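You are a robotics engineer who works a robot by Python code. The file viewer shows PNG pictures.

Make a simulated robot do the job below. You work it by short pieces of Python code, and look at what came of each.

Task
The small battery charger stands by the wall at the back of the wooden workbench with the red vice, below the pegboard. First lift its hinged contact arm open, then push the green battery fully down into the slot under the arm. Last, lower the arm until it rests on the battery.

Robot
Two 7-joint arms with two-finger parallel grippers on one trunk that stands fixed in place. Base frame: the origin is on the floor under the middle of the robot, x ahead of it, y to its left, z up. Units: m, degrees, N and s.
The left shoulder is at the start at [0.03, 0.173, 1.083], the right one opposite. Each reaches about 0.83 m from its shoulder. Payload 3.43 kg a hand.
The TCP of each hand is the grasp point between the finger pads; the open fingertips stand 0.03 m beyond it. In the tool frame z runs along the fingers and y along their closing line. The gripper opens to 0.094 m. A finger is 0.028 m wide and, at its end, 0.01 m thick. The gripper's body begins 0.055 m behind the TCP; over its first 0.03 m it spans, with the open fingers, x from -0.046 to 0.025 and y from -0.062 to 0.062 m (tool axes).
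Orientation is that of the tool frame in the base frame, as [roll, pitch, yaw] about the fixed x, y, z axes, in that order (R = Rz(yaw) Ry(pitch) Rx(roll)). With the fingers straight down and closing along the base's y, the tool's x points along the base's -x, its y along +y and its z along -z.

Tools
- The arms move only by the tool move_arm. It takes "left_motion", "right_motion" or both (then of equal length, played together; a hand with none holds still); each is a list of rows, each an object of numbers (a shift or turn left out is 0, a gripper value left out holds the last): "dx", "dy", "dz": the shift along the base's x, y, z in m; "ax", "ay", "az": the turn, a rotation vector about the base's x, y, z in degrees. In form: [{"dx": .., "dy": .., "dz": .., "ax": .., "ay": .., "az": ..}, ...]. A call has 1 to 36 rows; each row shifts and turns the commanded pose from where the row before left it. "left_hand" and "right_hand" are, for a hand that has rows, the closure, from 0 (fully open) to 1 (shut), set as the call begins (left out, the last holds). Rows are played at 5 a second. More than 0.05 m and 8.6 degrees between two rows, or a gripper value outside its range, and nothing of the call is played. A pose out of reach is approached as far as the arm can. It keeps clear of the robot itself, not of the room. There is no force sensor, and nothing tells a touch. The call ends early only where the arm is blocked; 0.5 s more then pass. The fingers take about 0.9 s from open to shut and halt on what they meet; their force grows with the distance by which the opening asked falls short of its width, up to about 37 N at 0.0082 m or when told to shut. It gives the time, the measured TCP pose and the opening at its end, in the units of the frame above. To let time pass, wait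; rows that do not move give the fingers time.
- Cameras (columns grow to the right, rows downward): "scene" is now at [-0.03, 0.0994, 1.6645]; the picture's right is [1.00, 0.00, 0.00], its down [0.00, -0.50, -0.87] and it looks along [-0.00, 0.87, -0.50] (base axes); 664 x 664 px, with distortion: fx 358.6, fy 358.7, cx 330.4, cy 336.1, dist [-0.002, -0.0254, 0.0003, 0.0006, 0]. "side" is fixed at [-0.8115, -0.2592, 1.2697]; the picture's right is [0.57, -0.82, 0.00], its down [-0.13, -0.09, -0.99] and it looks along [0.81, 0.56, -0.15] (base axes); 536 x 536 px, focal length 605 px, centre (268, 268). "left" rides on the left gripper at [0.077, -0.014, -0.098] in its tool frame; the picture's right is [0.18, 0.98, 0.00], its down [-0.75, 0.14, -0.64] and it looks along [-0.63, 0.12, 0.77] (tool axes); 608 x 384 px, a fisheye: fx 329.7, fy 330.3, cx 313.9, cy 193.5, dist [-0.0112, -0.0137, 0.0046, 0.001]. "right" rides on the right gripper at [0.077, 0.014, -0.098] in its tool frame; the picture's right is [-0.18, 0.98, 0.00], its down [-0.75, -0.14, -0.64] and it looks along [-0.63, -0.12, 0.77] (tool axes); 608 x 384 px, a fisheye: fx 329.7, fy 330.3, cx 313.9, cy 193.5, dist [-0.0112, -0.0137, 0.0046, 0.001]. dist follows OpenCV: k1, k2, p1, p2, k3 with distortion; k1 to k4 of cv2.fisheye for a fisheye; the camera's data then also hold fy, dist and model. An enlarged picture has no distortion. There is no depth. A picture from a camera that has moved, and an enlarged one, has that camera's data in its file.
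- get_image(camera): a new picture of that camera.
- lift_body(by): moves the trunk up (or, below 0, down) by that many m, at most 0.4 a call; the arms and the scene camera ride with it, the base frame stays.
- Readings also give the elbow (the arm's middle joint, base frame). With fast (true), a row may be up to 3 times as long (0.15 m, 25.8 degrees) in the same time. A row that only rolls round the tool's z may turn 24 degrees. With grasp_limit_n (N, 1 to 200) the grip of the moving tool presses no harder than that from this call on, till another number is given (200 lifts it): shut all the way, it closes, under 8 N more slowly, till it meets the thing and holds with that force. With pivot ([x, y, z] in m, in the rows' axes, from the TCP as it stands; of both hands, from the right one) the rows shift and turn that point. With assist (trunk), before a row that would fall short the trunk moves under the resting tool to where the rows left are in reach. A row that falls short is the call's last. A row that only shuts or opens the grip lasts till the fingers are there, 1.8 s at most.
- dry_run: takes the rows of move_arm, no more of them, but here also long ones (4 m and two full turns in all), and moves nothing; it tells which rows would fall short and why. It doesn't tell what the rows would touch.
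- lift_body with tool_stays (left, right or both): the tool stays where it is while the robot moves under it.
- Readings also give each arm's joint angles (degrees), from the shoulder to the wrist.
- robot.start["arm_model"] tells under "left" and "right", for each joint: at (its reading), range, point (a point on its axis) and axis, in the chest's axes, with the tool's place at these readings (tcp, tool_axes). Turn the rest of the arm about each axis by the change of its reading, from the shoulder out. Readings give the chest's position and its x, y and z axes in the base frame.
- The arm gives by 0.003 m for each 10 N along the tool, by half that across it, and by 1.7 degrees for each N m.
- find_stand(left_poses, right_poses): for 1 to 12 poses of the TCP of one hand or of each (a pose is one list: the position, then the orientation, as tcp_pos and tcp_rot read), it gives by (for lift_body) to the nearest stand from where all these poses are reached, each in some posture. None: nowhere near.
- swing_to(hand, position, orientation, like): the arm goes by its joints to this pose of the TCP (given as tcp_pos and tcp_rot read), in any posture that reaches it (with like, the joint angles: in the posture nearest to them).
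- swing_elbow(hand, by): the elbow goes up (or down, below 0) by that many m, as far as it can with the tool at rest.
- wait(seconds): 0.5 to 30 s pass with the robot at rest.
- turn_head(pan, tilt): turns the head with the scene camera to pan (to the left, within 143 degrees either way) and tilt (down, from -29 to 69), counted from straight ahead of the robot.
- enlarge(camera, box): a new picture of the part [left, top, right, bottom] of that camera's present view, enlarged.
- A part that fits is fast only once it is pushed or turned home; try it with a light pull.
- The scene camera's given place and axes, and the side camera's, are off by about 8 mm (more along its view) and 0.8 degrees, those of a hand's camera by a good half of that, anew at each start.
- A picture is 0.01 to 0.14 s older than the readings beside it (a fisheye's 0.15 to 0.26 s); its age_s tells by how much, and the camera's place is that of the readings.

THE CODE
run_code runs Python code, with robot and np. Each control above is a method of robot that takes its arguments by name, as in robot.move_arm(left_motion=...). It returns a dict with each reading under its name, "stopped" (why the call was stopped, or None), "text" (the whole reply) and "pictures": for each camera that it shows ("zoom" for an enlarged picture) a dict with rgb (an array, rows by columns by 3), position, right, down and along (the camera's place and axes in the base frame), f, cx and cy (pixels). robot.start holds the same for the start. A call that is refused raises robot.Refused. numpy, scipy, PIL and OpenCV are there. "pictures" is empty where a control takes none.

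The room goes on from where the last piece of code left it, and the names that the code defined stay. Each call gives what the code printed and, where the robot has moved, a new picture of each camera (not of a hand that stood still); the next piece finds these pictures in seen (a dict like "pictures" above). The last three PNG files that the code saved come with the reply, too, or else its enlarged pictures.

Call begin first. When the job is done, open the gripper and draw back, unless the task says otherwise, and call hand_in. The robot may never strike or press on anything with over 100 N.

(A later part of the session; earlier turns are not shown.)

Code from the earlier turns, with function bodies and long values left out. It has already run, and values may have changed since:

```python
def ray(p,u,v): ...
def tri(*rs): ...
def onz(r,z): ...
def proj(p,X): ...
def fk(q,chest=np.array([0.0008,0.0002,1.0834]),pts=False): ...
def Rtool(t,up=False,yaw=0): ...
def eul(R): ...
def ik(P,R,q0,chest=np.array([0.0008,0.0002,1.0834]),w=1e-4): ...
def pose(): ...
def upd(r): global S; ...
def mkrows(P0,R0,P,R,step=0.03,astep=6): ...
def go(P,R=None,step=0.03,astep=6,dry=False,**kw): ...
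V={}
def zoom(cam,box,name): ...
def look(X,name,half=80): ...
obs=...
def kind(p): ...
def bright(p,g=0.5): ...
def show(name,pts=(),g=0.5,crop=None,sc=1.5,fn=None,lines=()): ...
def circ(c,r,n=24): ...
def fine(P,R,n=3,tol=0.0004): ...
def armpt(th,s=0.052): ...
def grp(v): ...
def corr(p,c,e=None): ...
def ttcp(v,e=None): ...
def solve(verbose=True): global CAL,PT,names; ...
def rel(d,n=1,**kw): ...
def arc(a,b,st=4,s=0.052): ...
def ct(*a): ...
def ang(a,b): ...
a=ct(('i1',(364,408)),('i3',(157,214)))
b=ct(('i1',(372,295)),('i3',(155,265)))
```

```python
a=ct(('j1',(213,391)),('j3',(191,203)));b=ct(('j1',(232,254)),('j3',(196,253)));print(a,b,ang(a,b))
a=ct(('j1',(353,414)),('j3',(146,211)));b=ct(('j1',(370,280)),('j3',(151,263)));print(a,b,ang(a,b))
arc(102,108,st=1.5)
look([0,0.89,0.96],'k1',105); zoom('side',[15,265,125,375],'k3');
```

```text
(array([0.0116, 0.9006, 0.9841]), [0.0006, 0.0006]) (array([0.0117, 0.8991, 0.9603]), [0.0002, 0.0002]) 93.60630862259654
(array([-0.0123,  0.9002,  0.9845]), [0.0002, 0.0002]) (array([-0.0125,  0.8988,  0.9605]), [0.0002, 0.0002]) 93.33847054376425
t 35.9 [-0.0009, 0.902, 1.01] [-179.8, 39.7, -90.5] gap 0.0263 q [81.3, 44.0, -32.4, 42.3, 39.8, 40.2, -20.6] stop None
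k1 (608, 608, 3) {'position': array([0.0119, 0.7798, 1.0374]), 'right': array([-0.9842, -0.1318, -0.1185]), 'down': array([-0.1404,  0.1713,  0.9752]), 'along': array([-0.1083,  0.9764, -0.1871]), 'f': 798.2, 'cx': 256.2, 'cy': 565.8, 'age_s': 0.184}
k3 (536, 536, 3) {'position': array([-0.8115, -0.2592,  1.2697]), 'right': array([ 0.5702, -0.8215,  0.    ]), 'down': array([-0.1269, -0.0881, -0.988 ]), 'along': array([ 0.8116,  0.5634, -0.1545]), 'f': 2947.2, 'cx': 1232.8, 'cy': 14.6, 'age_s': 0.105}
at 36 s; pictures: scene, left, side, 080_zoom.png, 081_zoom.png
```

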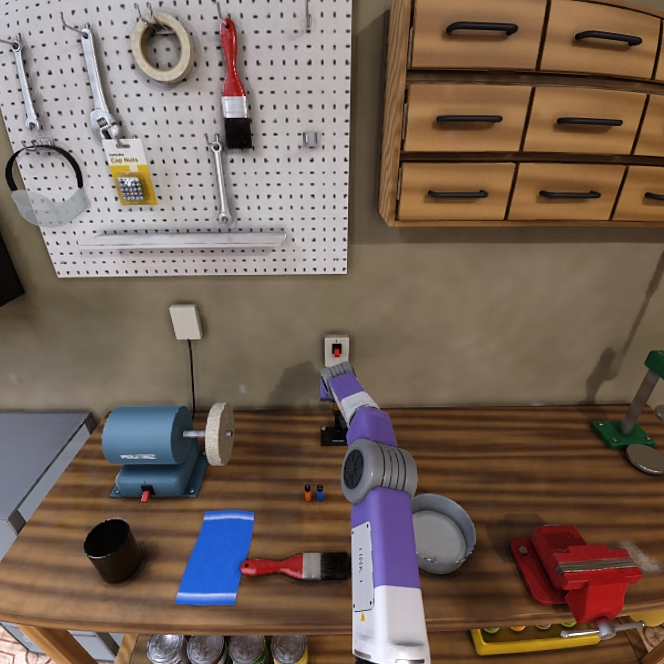

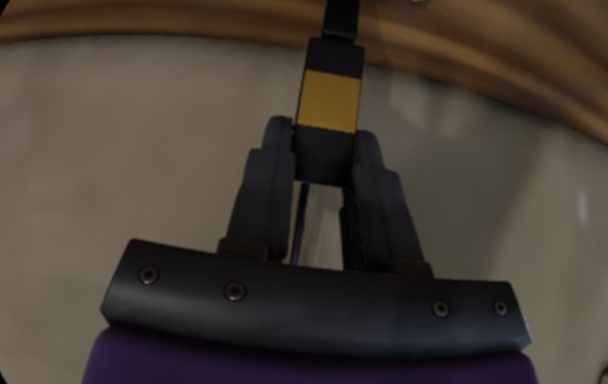

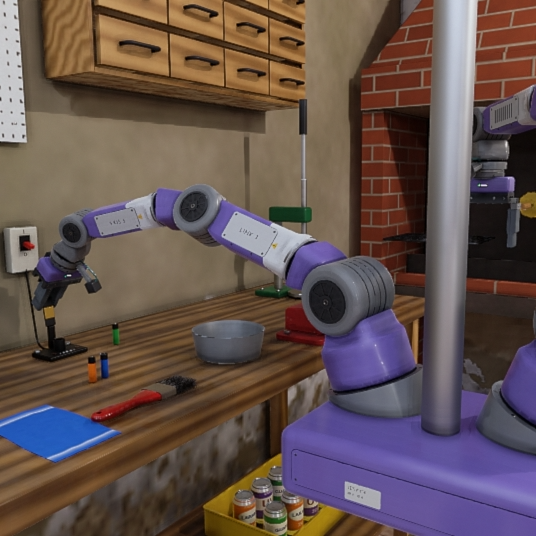

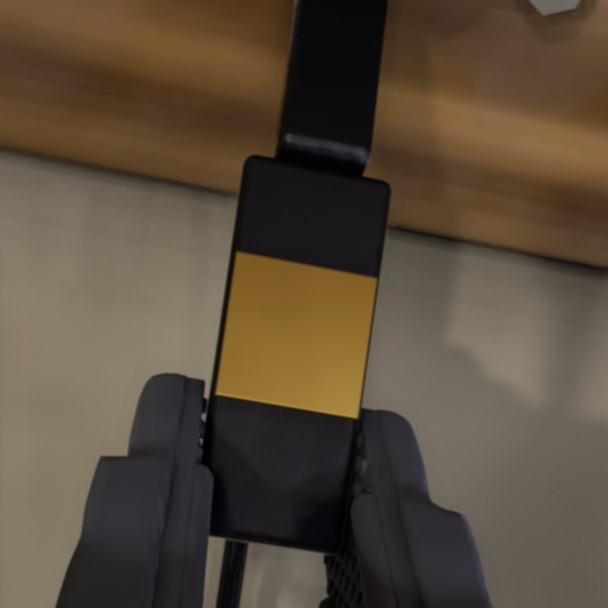

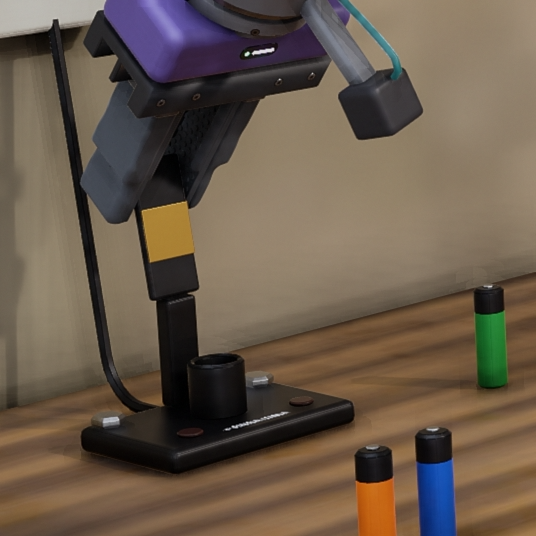

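```python
Popen=pose()[0]
rel([0,0,0],4,left_hand=0.5)
rel([0,-0.06,0.015],5)
go([0.0,0.80,1.01],Rtool(30)); upd(robot.wait(seconds=1))
look([0,0.88,0.945],'l1',100); zoom('side',[15,265,125,375],'l3');
```

```text
t 37.2 [-0.0, 0.9027, 1.0095] [-179.8, 39.7, -90.5] gap 0.0472 q [81.4, 44.3, -32.4, 41.8, 39.8, 40.3, -20.4] stop None
t 38.7 [-0.0005, 0.8423, 1.0234] [-179.8, 39.8, -90.5] gap 0.0472 q [75.2, 28.2, -29.8, 70.4, 39.6, 28.1, -30.4] stop None
t 39.6 [0.0, 0.7988, 1.011] [179.6, 30.4, -89.8] gap 0.0472 q [68.7, 26.0, -37.5, 75.6, 34.9, 35.7, -25.6] stop None
t 40.6 [0.0003, 0.799, 1.0108] [179.6, 30.2, -90.0] gap 0.0472 q [68.7, 26.1, -37.6, 75.4, 34.8, 35.8, -25.5] stop None
l1 (608, 608, 3) {'position': array([0.0158, 0.6846, 1.0577]), 'right': array([-0.9828, -0.1636, -0.085 ]), 'down': array([-0.1356,  0.329 ,  0.9345]), 'along': array([-0.1249,  0.9301, -0.3455]), 'f': 887.1, 'cx': 339.5, 'cy': 484.9, 'age_s': 0.19}
l3 (536, 536, 3) {'position': array([-0.8115, -0.2592,  1.2697]), 'right': array([ 0.5702, -0.8215,  0.    ]), 'down': array([-0.1269, -0.0881, -0.988 ]), 'along': array([ 0.8116,  0.5634, -0.1545]), 'f': 2947.2, 'cx': 1232.8, 'cy': 14.6, 'age_s': 0.079}
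at 41 s; pictures: scene, left, side, 088_zoom.png, 089_zoom.png
```

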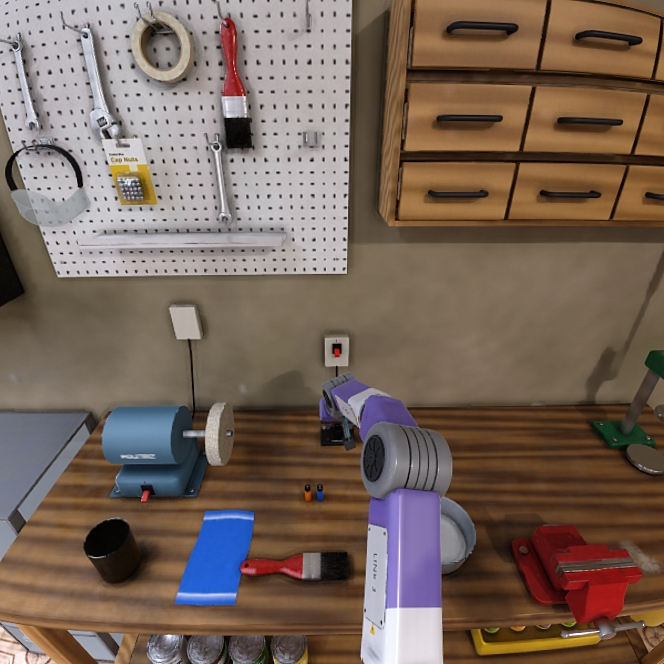

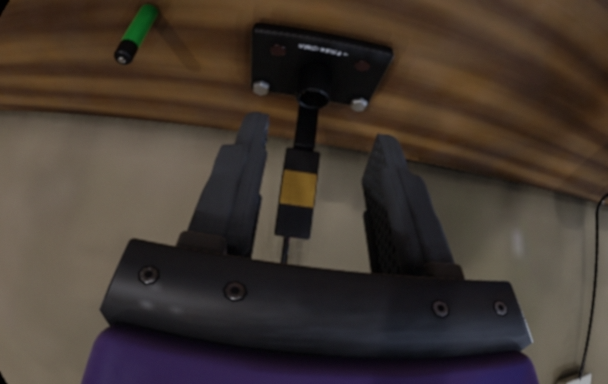

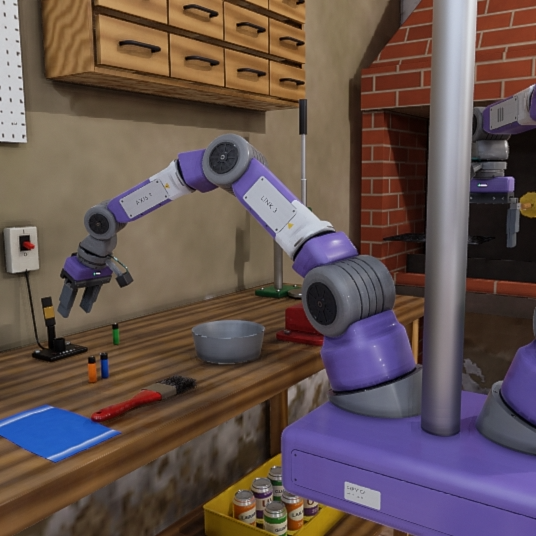

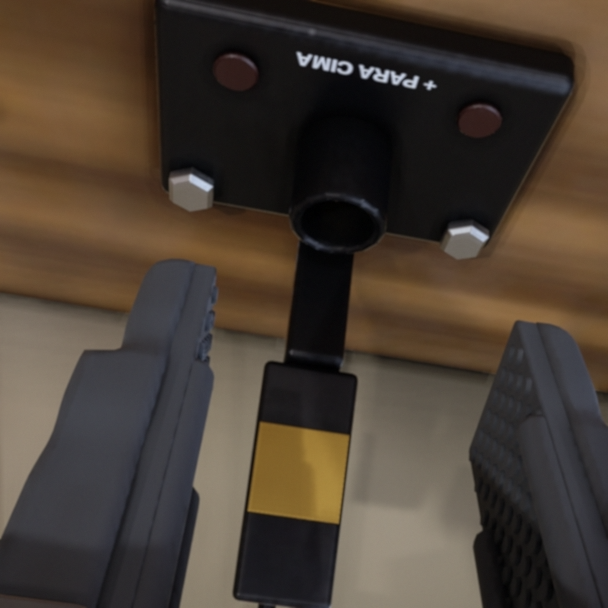

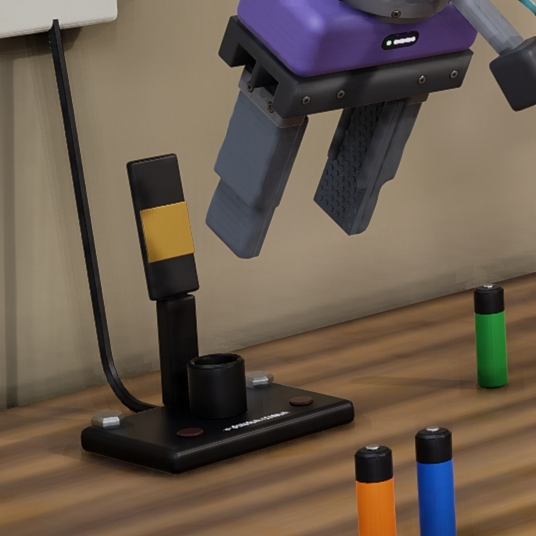

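```python
obs['l1']=dict(ledR=(236,72),ledL=(480,121),boltR=(190,193),boltL=(464,243),plus=(430,86),sock=(337,223))
R30=Rtool(30)
Gt=np.array([-0.002,0,0.020])
Pg=PT['g']-[0,0,0.0068]-R30@Gt; print(Pg)
go(Pg+[0,-0.015,0.04],R30); upd(robot.wait(seconds=0.5))
look(PT['g']-[0,0,0.015],'m1',75); zoom('side',[60,270,170,380],'m3');
```

```text
[0.12710921 0.82191874 0.93896767]
t 42.1 [0.1277, 0.8101, 0.9798] [-179.6, 30.0, -90.0] gap 0.0472 q [53.2, 34.0, -43.0, 70.6, 27.9, 33.8, -6.8] stop None
t 42.6 [0.1275, 0.8101, 0.9798] [-179.6, 30.0, -90.0] gap 0.0472 q [53.2, 33.9, -43.0, 70.6, 28.0, 33.8, -6.9] stop None
m1 (608, 608, 3) {'position': array([0.1415, 0.694 , 1.0262]), 'right': array([-0.9832, -0.1554, -0.0955]), 'down': array([-0.143 ,  0.3317,  0.9324]), 'along': array([-0.1132,  0.9305, -0.3484]), 'f': 1139.7, 'cx': 282.7, 'cy': 709.7, 'age_s': 0.17}
m3 (536, 536, 3) {'position': array([-0.8115, -0.2592,  1.2697]), 'right': array([ 0.5702, -0.8215,  0.    ]), 'down': array([-0.1269, -0.0881, -0.988 ]), 'along': array([ 0.8116,  0.5634, -0.1545]), 'f': 2947.2, 'cx': 1013.5, 'cy': -9.7, 'age_s': 0.091}
at 43 s; pictures: scene, left, side, 094_zoom.png, 095_zoom.png
```

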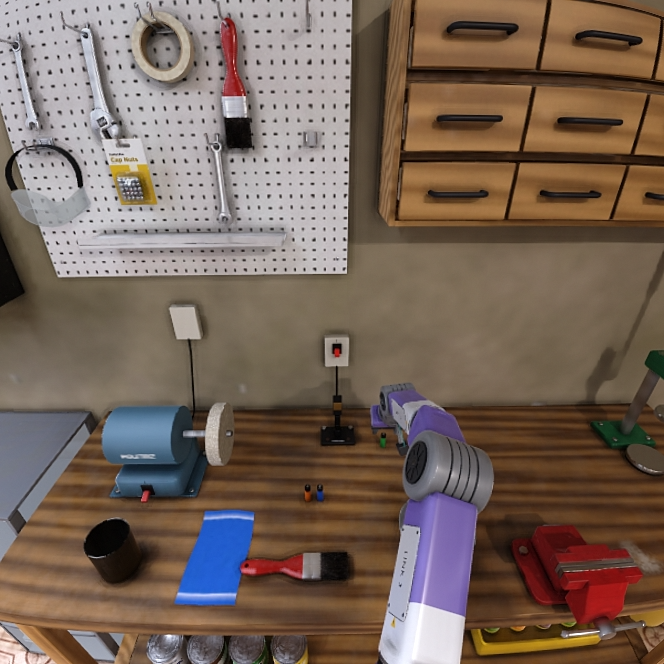

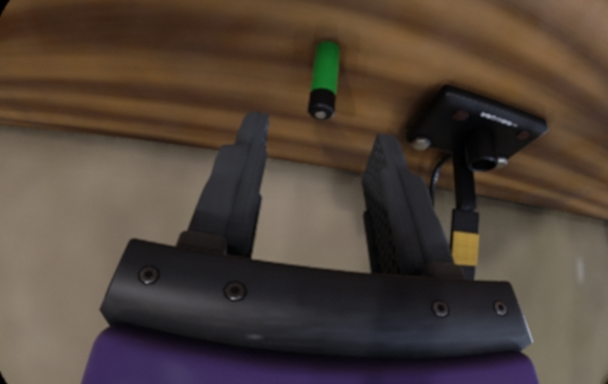

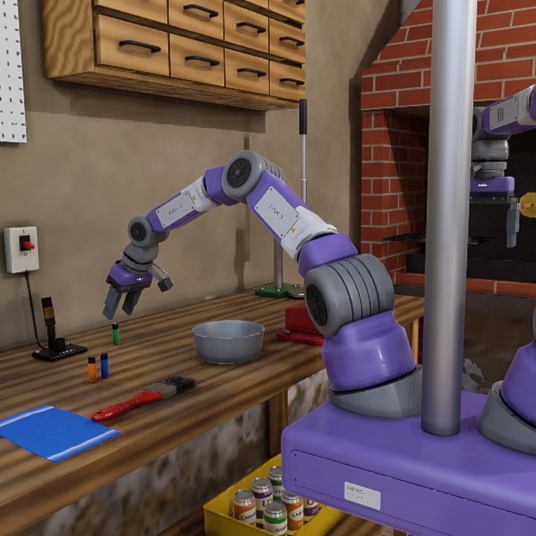

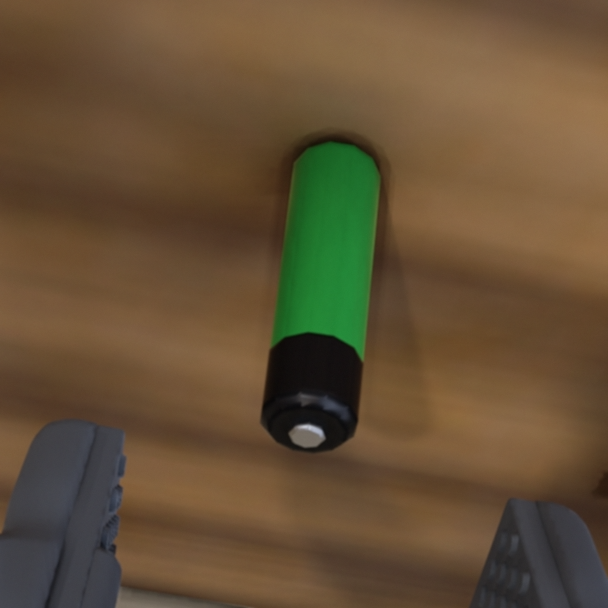

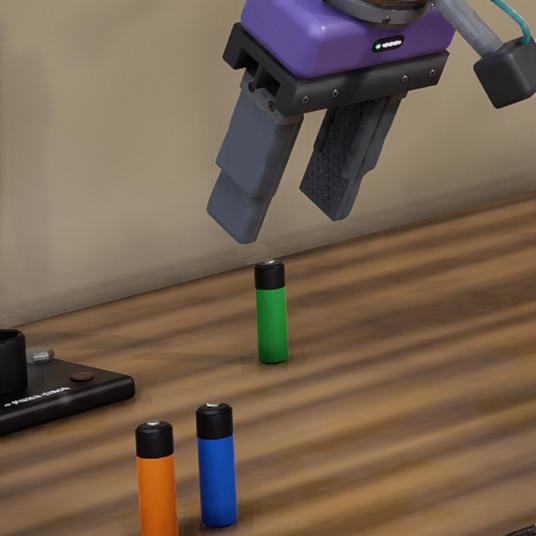

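```python
obs['m1']=dict(g=(307,435)); solve(False); print(PT['g'],PT['sock'])
Pg=PT['g']-[0,0,0.0068]-R30@Gt
P,R=ttcp('m1'); d=Pg-P; print(d)
rel([d[0],d[1],0],2); rel([0,0,d[2]],5,left_hand=0.68); upd(robot.wait(seconds=0.5))
look(PT['g']-[0,0,0.015],'n1',75); zoom('side',[60,270,170,380],'n3');
```

```text
rms 0.495762698801574 2.0812728362641906
[[-0.0016 -0.0019 -0.0005  0.0017 -0.0023 -0.0022]
 [ 0.0003 -0.0011  0.0076  0.0038 -0.0017  0.0094]
 [ 0.0029 -0.0008 -0.0036  0.0063  0.0075  0.0108]]
[0.12724913 0.8336393  0.92935337] [-6.26125561e-04  8.71620476e-01  9.15696381e-01]
[-9.33402358e-05  1.17073990e-02 -4.10993083e-02]
t 43.5 [0.1271, 0.8203, 0.9783] [-179.6, 30.0, -90.0] gap 0.0472 q [55.2, 35.9, -42.4, 66.5, 28.6, 35.8, -6.6] stop None
t 45.5 [0.1259, 0.8204, 0.9388] [-179.7, 30.1, -90.1] gap 0.0304 q [57.3, 39.0, -39.5, 68.1, 30.6, 30.9, -8.4] stop None
t 46.0 [0.126, 0.8204, 0.9387] [-179.7, 30.1, -90.1] gap 0.0304 q [57.3, 39.0, -39.5, 68.1, 30.5, 30.9, -8.4] stop None
n1 (608, 608, 3) {'position': array([0.1412, 0.7063, 0.9847]), 'right': array([-0.9833, -0.1555, -0.0946]), 'down': array([-0.1421,  0.3311,  0.9328]), 'along': array([-0.1137,  0.9307, -0.3477]), 'f': 1245.1, 'cx': 299.1, 'cy': 506.9, 'age_s': 0.175}
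n3 (536, 536, 3) {'position': array([-0.8115, -0.2592,  1.2697]), 'right': array([ 0.5702, -0.8215,  0.    ]), 'down': array([-0.1269, -0.0881, -0.988 ]), 'along': array([ 0.8116,  0.5634, -0.1545]), 'f': 2947.2, 'cx': 1013.5, 'cy': -9.7, 'age_s': 0.096}
at 46 s; pictures: scene, left, side, 101_zoom.png, 102_zoom.png
```

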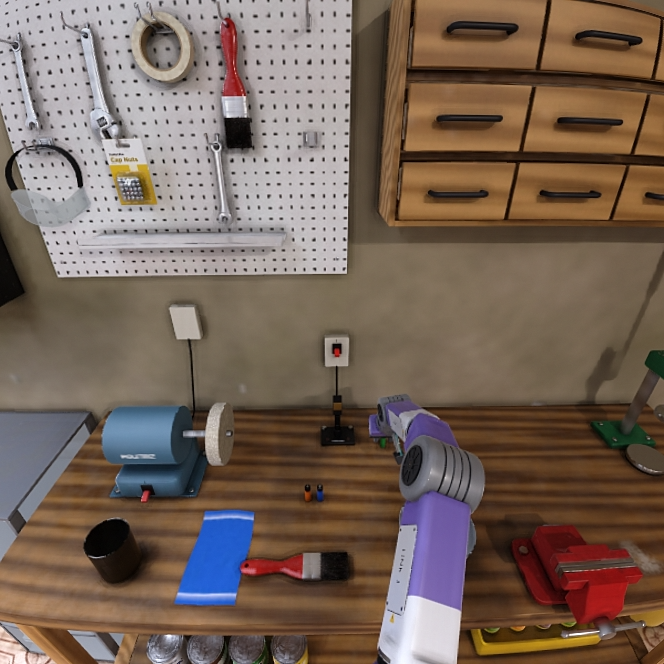

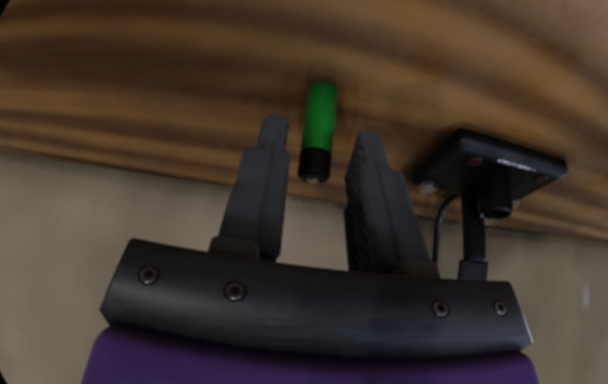

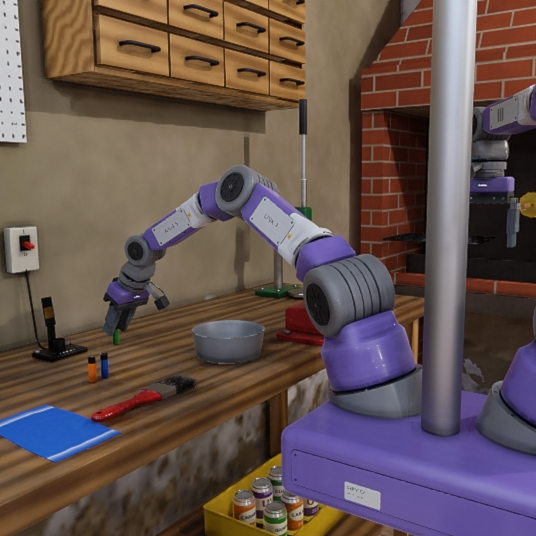

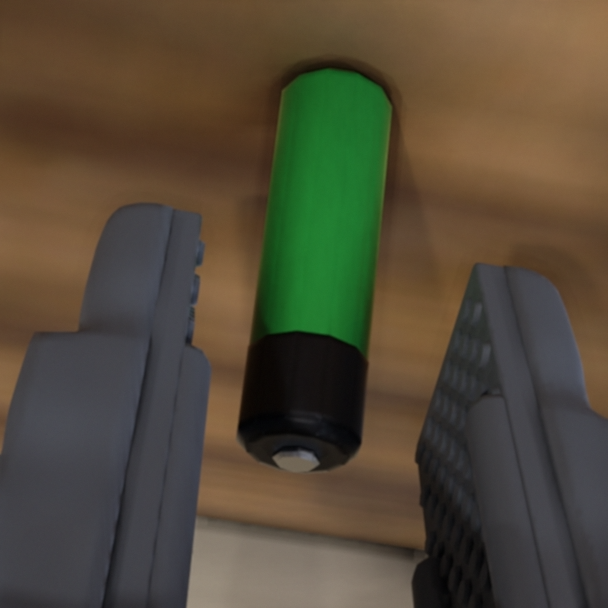

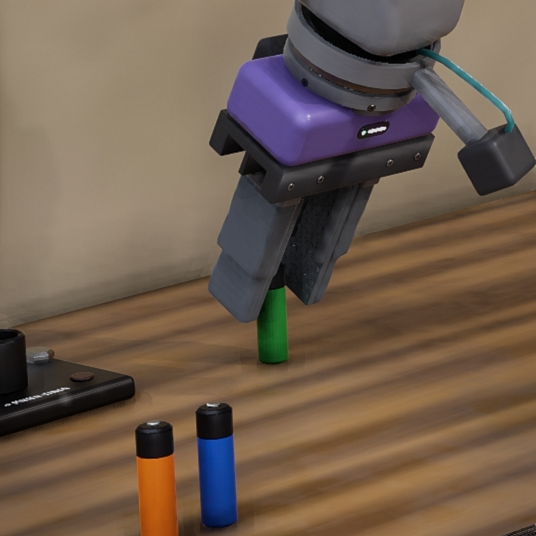

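```python
obs['n1']=dict(g=(296,461)); solve(False); P,R=ttcp('n1'); print(P,eul(R),PT['g'],R.T@(PT['g']-P))
dx=float(np.clip(PT['g'][0]-P[0],-0.002,0.002))
rel([dx,0.0005,0])
rel([0,0,0],4,left_hand=1.0,grasp_limit_n=6)
rel([0,0,0],3,left_hand=1.0,grasp_limit_n=25)
look(PT['g']-[0,0,0.015],'o1',75)
rel([0,0,0.055],6); upd(robot.wait(seconds=0.5))
look(PT['g']+[0,0,0.04],'p1',75); zoom('side',[60,255,170,365],'p3');
```

```text
rms 0.49589401113243187 2.086675366546473
[[-0.0015 -0.0019 -0.0009  0.0016 -0.0029 -0.0033]
 [ 0.0007 -0.0009  0.0067  0.0042 -0.0017  0.0091]
 [ 0.0028 -0.0012 -0.0045  0.0061  0.0076  0.0103]]
[0.12502953 0.82019425 0.93846839] [-179.71, 30.1, -90.1] [0.12761494 0.83371573 0.92942682] [-0.00716818 -0.00248803  0.0146182 ]
t 46.4 [0.1281, 0.8203, 0.9374] [-179.7, 30.1, -90.1] gap 0.0304 q [57.0, 39.1, -39.7, 68.0, 30.4, 31.0, -8.1] stop None
t 49.2 [0.128, 0.8203, 0.9374] [-179.8, 30.1, -90.1] gap 0.0132 q [57.0, 39.1, -39.7, 68.0, 30.4, 31.0, -8.0] stop None
t 49.9 [0.128, 0.8203, 0.9374] [-179.8, 30.1, -90.1] gap 0.0133 q [57.0, 39.1, -39.7, 68.0, 30.4, 31.0, -8.0] stop None
o1 (608, 608, 3) {'position': array([0.1432, 0.7051, 0.9854]), 'right': array([-0.9834, -0.1543, -0.0956]), 'down': array([-0.1425,  0.3304,  0.9331]), 'along': array([-0.1124,  0.9311, -0.3468]), 'f': 1246.2, 'cx': 286.5, 'cy': 502.9, 'age_s': 0.187}
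t 51.5 [0.1275, 0.8205, 0.993] [-179.8, 30.1, -90.1] gap 0.0133 q [54.7, 34.9, -42.8, 65.7, 27.2, 37.5, -5.4] stop None
t 52.0 [0.1276, 0.8204, 0.9927] [-179.8, 30.1, -90.1] gap 0.0133 q [54.7, 34.9, -42.8, 65.7, 27.2, 37.5, -5.5] stop None
p1 (608, 608, 3) {'position': array([0.1417, 0.7047, 1.0395]), 'right': array([-0.9835, -0.1529, -0.0966]), 'down': array([-0.1431,  0.3314,  0.9326]), 'along': array([-0.1106,  0.931 , -0.3478]), 'f': 1248.5, 'cx': 299.4, 'cy': 494.9, 'age_s': 0.183}
p3 (536, 536, 3) {'position': array([-0.8115, -0.2592,  1.2697]), 'right': array([ 0.5702, -0.8215,  0.    ]), 'down': array([-0.1269, -0.0881, -0.988 ]), 'along': array([ 0.8116,  0.5634, -0.1545]), 'f': 2947.2, 'cx': 1013.5, 'cy': 63.3, 'age_s': 0.105}
at 52 s; pictures: scene, left, side, 108_zoom.png, 112_zoom.png, 113_zoom.png
```

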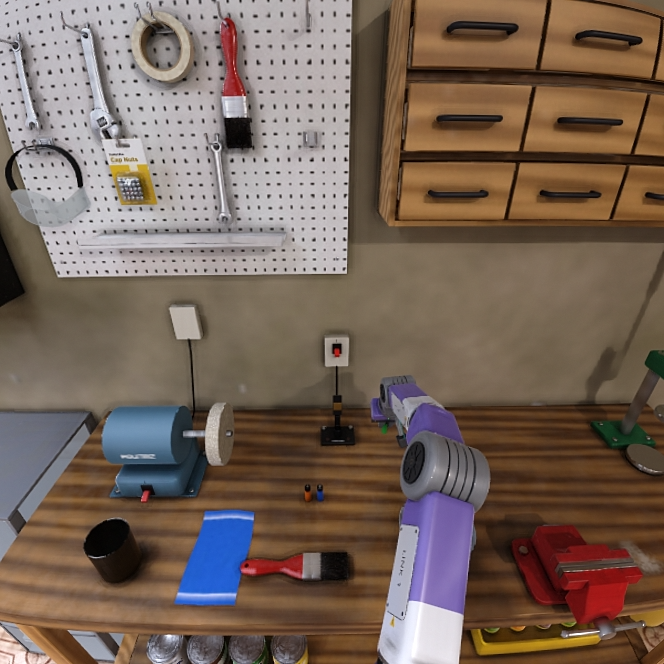

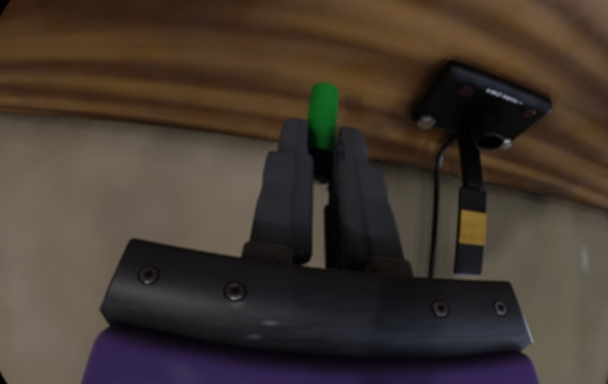

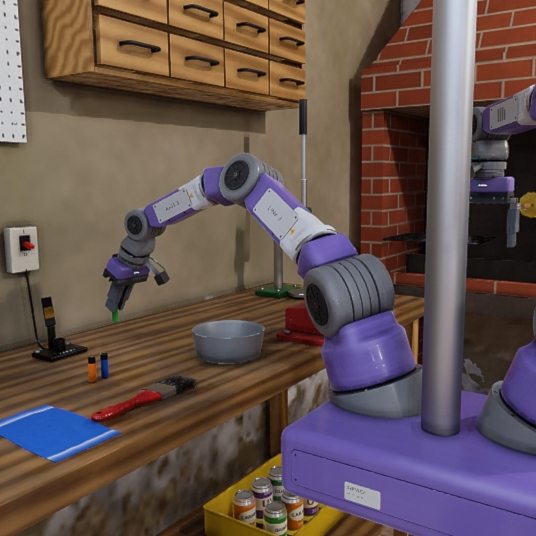

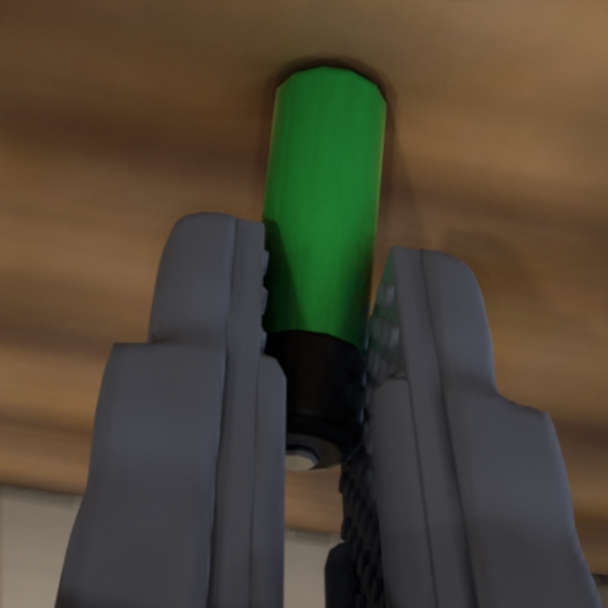

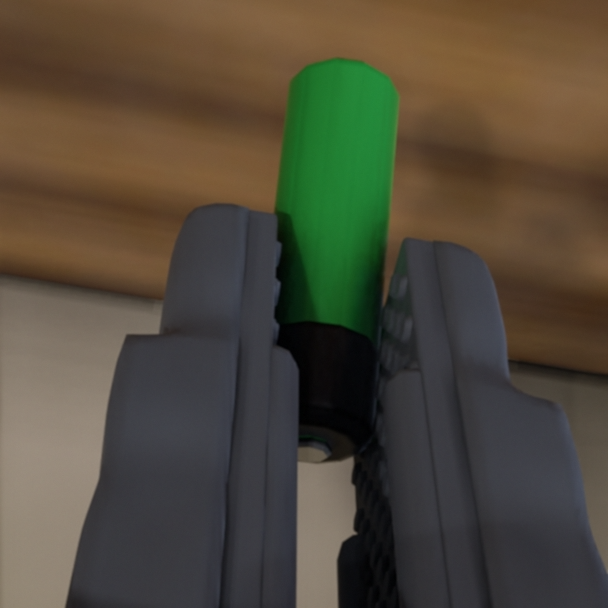

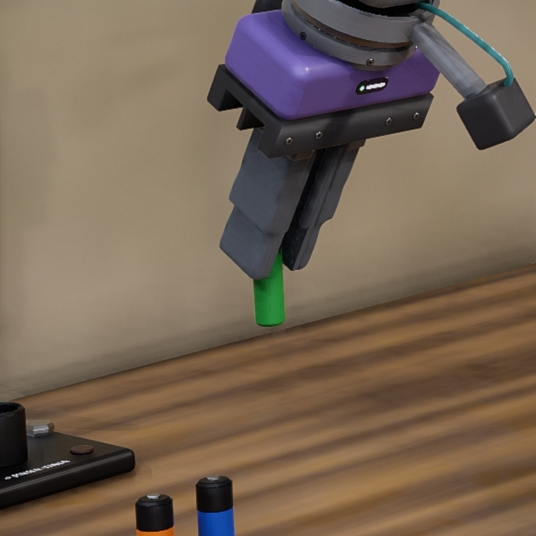

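```python
d=PT['sock']-PT['g']; print(d)
rel([d[0],d[1]-0.015,0],8); rel([0,0.015,0],3); rel([0,0,-0.012],3); upd(robot.wait(seconds=0.5))
look(PT['sock']+[0,0,0.0],'q1',75); zoom('side',[20,295,100,375],'q3');
```

```text
[-0.12811349  0.03797852 -0.01375496]
t 53.9 [0.001, 0.8431, 0.9932] [-179.6, 30.0, -90.1] gap 0.0133 q [76.3, 35.8, -33.3, 59.0, 35.8, 42.1, -22.2] stop None
t 54.9 [0.0012, 0.8581, 0.9922] [-179.7, 30.0, -90.1] gap 0.0133 q [78.1, 39.5, -33.5, 51.6, 35.9, 45.4, -19.9] stop None
t 55.8 [0.0015, 0.8595, 0.9827] [-179.6, 30.0, -90.1] gap 0.0133 q [78.3, 40.2, -32.9, 52.4, 36.2, 44.0, -20.5] stop None
t 56.3 [0.0013, 0.8594, 0.9827] [-179.7, 30.0, -90.1] gap 0.0133 q [78.3, 40.2, -32.9, 52.4, 36.2, 44.0, -20.5] stop None
q1 (608, 608, 3) {'position': array([0.0142, 0.7435, 1.0277]), 'right': array([-0.9833, -0.1548, -0.0957]), 'down': array([-0.143 ,  0.332 ,  0.9324]), 'along': array([-0.1125,  0.9305, -0.3486]), 'f': 1095.7, 'cx': 263.0, 'cy': 753.2, 'age_s': 0.173}
q3 (536, 536, 3) {'position': array([-0.8115, -0.2592,  1.2697]), 'right': array([ 0.5702, -0.8215,  0.    ]), 'down': array([-0.1269, -0.0881, -0.988 ]), 'along': array([ 0.8116,  0.5634, -0.1545]), 'f': 4052.4, 'cx': 1661.6, 'cy': -180.9, 'age_s': 0.061}
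at 56 s; pictures: scene, left, side, 120_zoom.png, 121_zoom.png
```

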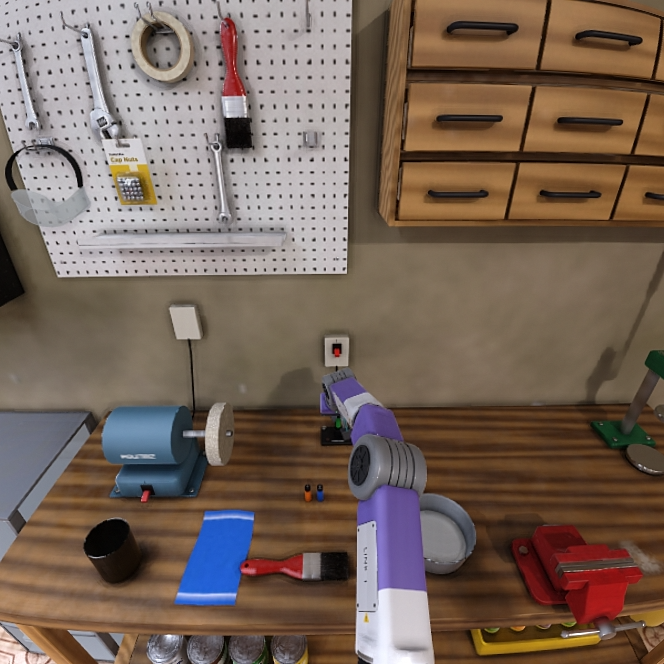

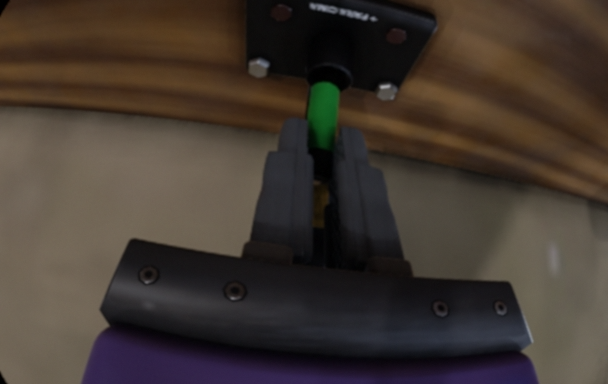

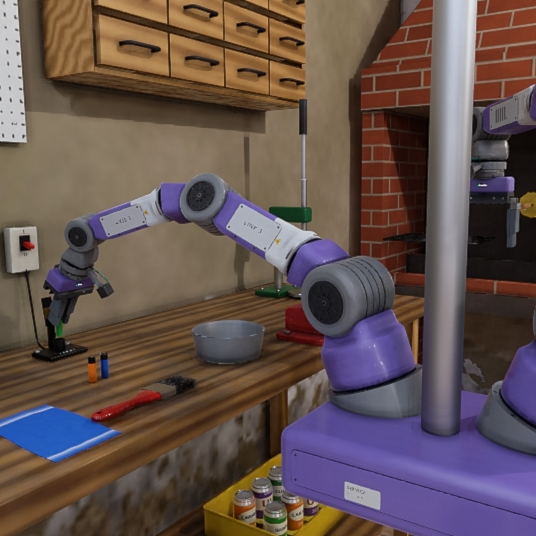

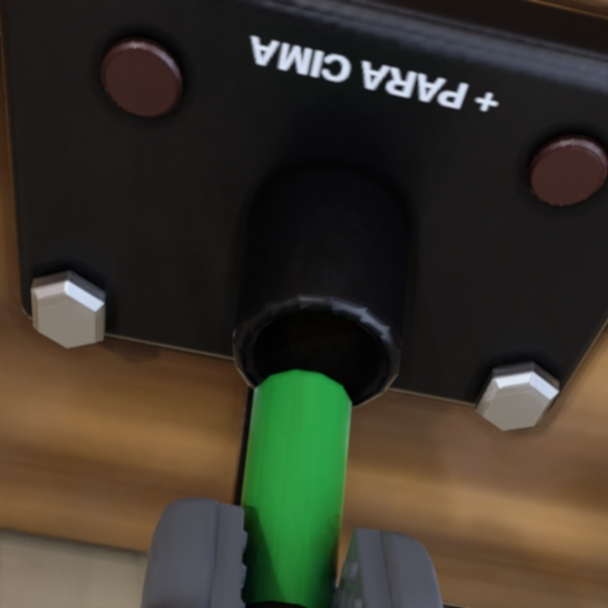

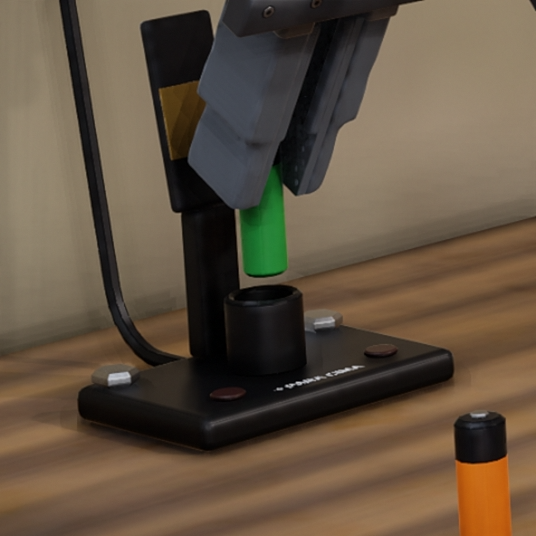

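```python
obs['q1']=dict(ledR=(142,79),ledL=(568,172),boltR=(68,316),boltL=(515,402),plus=(487,102),sock=(317,354))
solve(False)
print(ct(('q1',(303,403)),('q3',(265.5,271))),ct(('q1',(317,354)),('q3',(263.5,294))),ttcp('q1')[0])
rel([-0.0014,0,0]); rel([0,0,-0.005],2); upd(robot.wait(seconds=0.5))
look(PT['sock']+[0,0,0.0],'r1',65); zoom('side',[20,295,100,375],'r3');
```

```text
rms 0.5012435847665281 2.1400759094491377
[[-0.0016 -0.0016 -0.0009  0.003  -0.0022 -0.0036]
 [ 0.0008 -0.0012  0.0065  0.0041 -0.0019  0.0082]
 [ 0.0027 -0.0015 -0.0044  0.0057  0.0075  0.0099]]
(array([7.000e-04, 8.720e-01, 9.237e-01]), [0.0003, 0.0003]) (array([-7.000e-04,  8.712e-01,  9.159e-01]), [0.0003, 0.0003]) [0.00151544 0.85920124 0.98369398]
t 56.8 [-0.0028, 0.8583, 0.9801] [-179.7, 30.1, -90.1] gap 0.0133 q [78.6, 40.3, -32.8, 52.4, 36.4, 43.9, -20.8] stop None
t 57.6 [-0.0007, 0.8591, 0.9749] [-179.7, 30.1, -90.1] gap 0.0133 q [78.6, 40.6, -32.5, 52.6, 36.6, 43.3, -21.0] stop None
t 58.1 [-0.0006, 0.8591, 0.975] [-179.8, 30.1, -90.1] gap 0.0133 q [78.6, 40.6, -32.5, 52.6, 36.6, 43.4, -21.0] stop None
r1 (608, 608, 3) {'position': array([0.0128, 0.7433, 1.0218]), 'right': array([-0.9834, -0.1544, -0.0952]), 'down': array([-0.1422,  0.331 ,  0.9329]), 'along': array([-0.1125,  0.9309, -0.3475]), 'f': 1311.1, 'cx': 275.4, 'cy': 789.4, 'age_s': 0.192}
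r3 (536, 536, 3) {'position': array([-0.8115, -0.2592,  1.2697]), 'right': array([ 0.5702, -0.8215,  0.    ]), 'down': array([-0.1269, -0.0881, -0.988 ]), 'along': array([ 0.8116,  0.5634, -0.1545]), 'f': 4052.4, 'cx': 1661.6, 'cy': -180.9, 'age_s': 0.08}
at 58 s; pictures: scene, left, side, 127_zoom.png, 128_zoom.png
```

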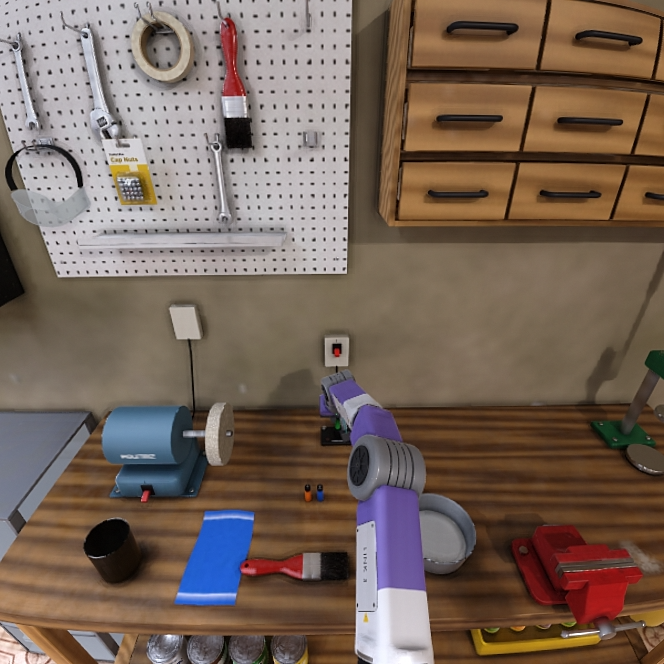

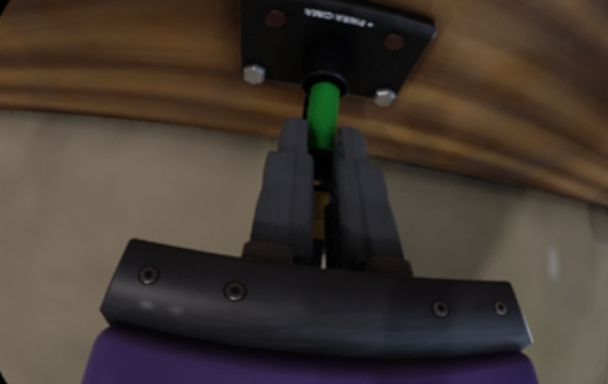

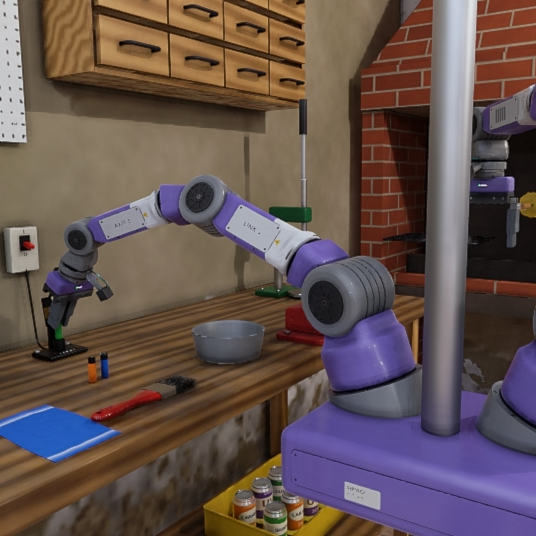

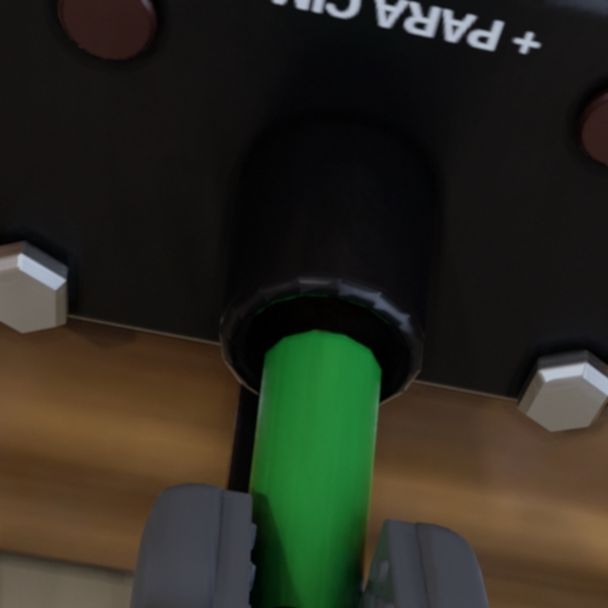

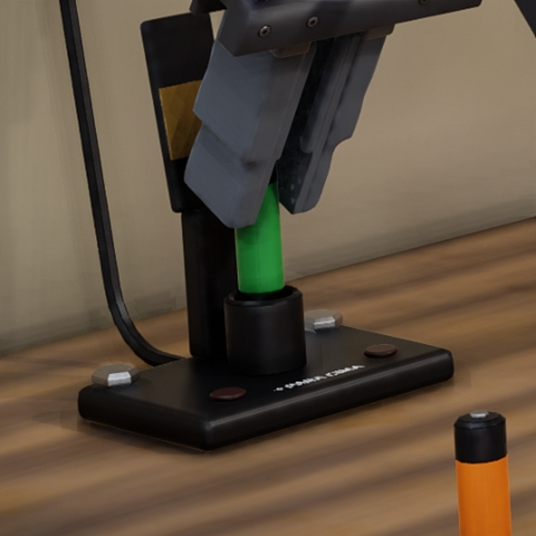

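```python
rel([0.0002,-0.0006,0]); rel([0,0,-0.013],6); upd(robot.wait(seconds=0.5))
look(PT['sock']+[0,0,0.0],'s1',75); zoom('side',[20,295,100,375],'s3');
```

```text
t 58.5 [-0.0003, 0.8582, 0.9758] [-179.8, 30.1, -90.1] gap 0.0133 q [78.5, 40.6, -32.6, 52.6, 36.5, 43.3, -20.8] stop None
t 60.1 [-0.0, 0.8575, 0.9613] [-179.8, 29.9, -90.2] gap 0.0133 q [78.6, 41.3, -31.9, 53.9, 37.0, 41.4, -21.7] stop None
t 60.6 [-0.0, 0.8575, 0.9615] [-179.8, 30.1, -90.0] gap 0.0133 q [78.6, 41.3, -31.9, 53.8, 37.0, 41.4, -21.7] stop None
s1 (608, 608, 3) {'position': array([0.0136, 0.7436, 1.0081]), 'right': array([-0.983 , -0.1569, -0.0957]), 'down': array([-0.1437,  0.332 ,  0.9323]), 'along': array([-0.1144,  0.9301, -0.3488]), 'f': 1182.4, 'cx': 282.4, 'cy': 656.4, 'age_s': 0.179}
s3 (536, 536, 3) {'position': array([-0.8115, -0.2592,  1.2697]), 'right': array([ 0.5702, -0.8215,  0.    ]), 'down': array([-0.1269, -0.0881, -0.988 ]), 'along': array([ 0.8116,  0.5634, -0.1545]), 'f': 4052.4, 'cx': 1661.6, 'cy': -180.9, 'age_s': 0.101}
at 61 s; pictures: scene, left, side, 134_zoom.png, 135_zoom.png
```

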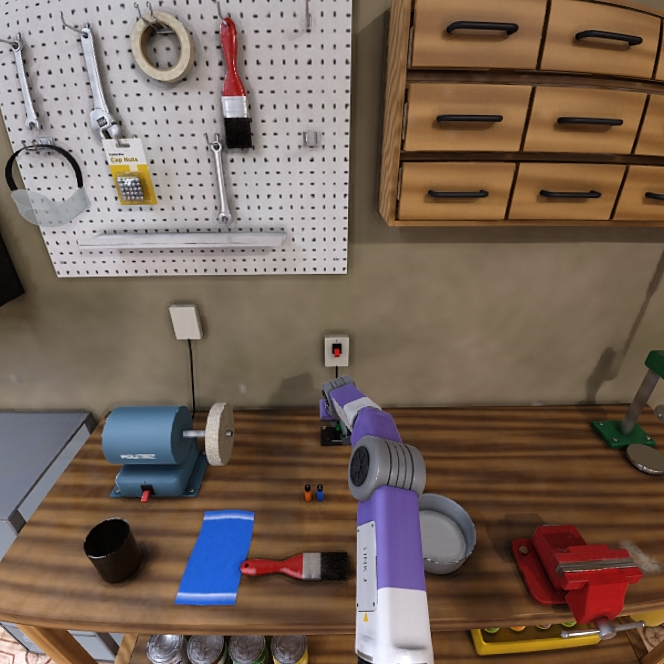

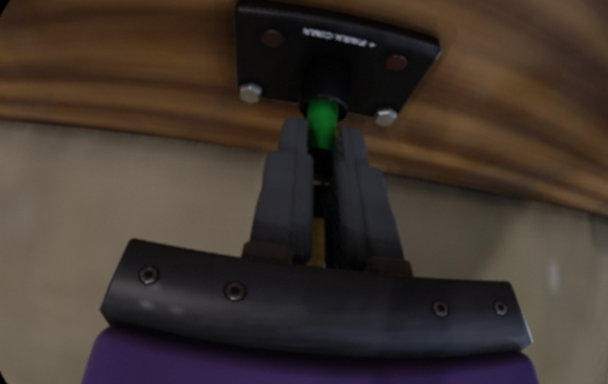

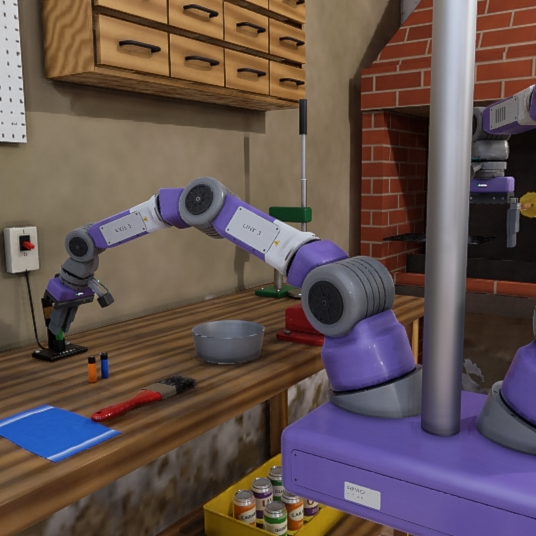

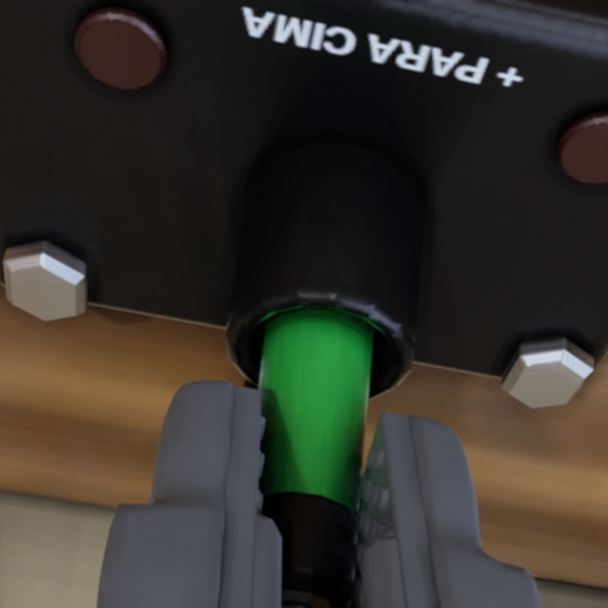

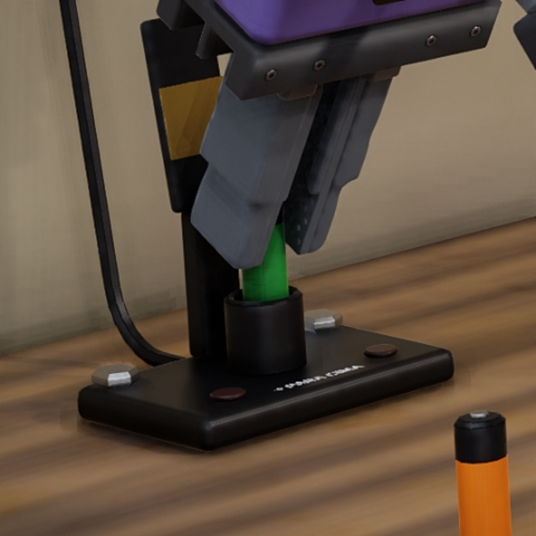

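```python
rel([-0.0003,0.0002,-0.010],6); upd(robot.wait(seconds=0.5))
look(PT['sock']+[0,0,0.005],'t1',75); zoom('side',[20,295,100,375],'t3');
```

```text
t 62.1 [-0.0001, 0.8574, 0.9544] [-179.7, 30.1, -90.0] gap 0.0133 q [78.8, 42.0, -31.4, 54.2, 37.3, 40.4, -22.1] stop None
t 62.6 [-0.0, 0.8573, 0.9544] [-179.9, 30.0, -90.1] gap 0.0133 q [78.8, 42.0, -31.4, 54.2, 37.3, 40.4, -22.1] stop None
t1 (608, 608, 3) {'position': array([0.0143, 0.7435, 0.9993]), 'right': array([-0.9833, -0.155 , -0.0948]), 'down': array([-0.1421,  0.3314,  0.9327]), 'along': array([-0.1132,  0.9307, -0.348 ]), 'f': 1227.1, 'cx': 286.5, 'cy': 566.4, 'age_s': 0.182}
t3 (536, 536, 3) {'position': array([-0.8115, -0.2592,  1.2697]), 'right': array([ 0.5702, -0.8215,  0.    ]), 'down': array([-0.1269, -0.0881, -0.988 ]), 'along': array([ 0.8116,  0.5634, -0.1545]), 'f': 4052.4, 'cx': 1661.6, 'cy': -180.9, 'age_s': 0.104}
at 63 s; pictures: scene, left, side, 140_zoom.png, 141_zoom.png
```

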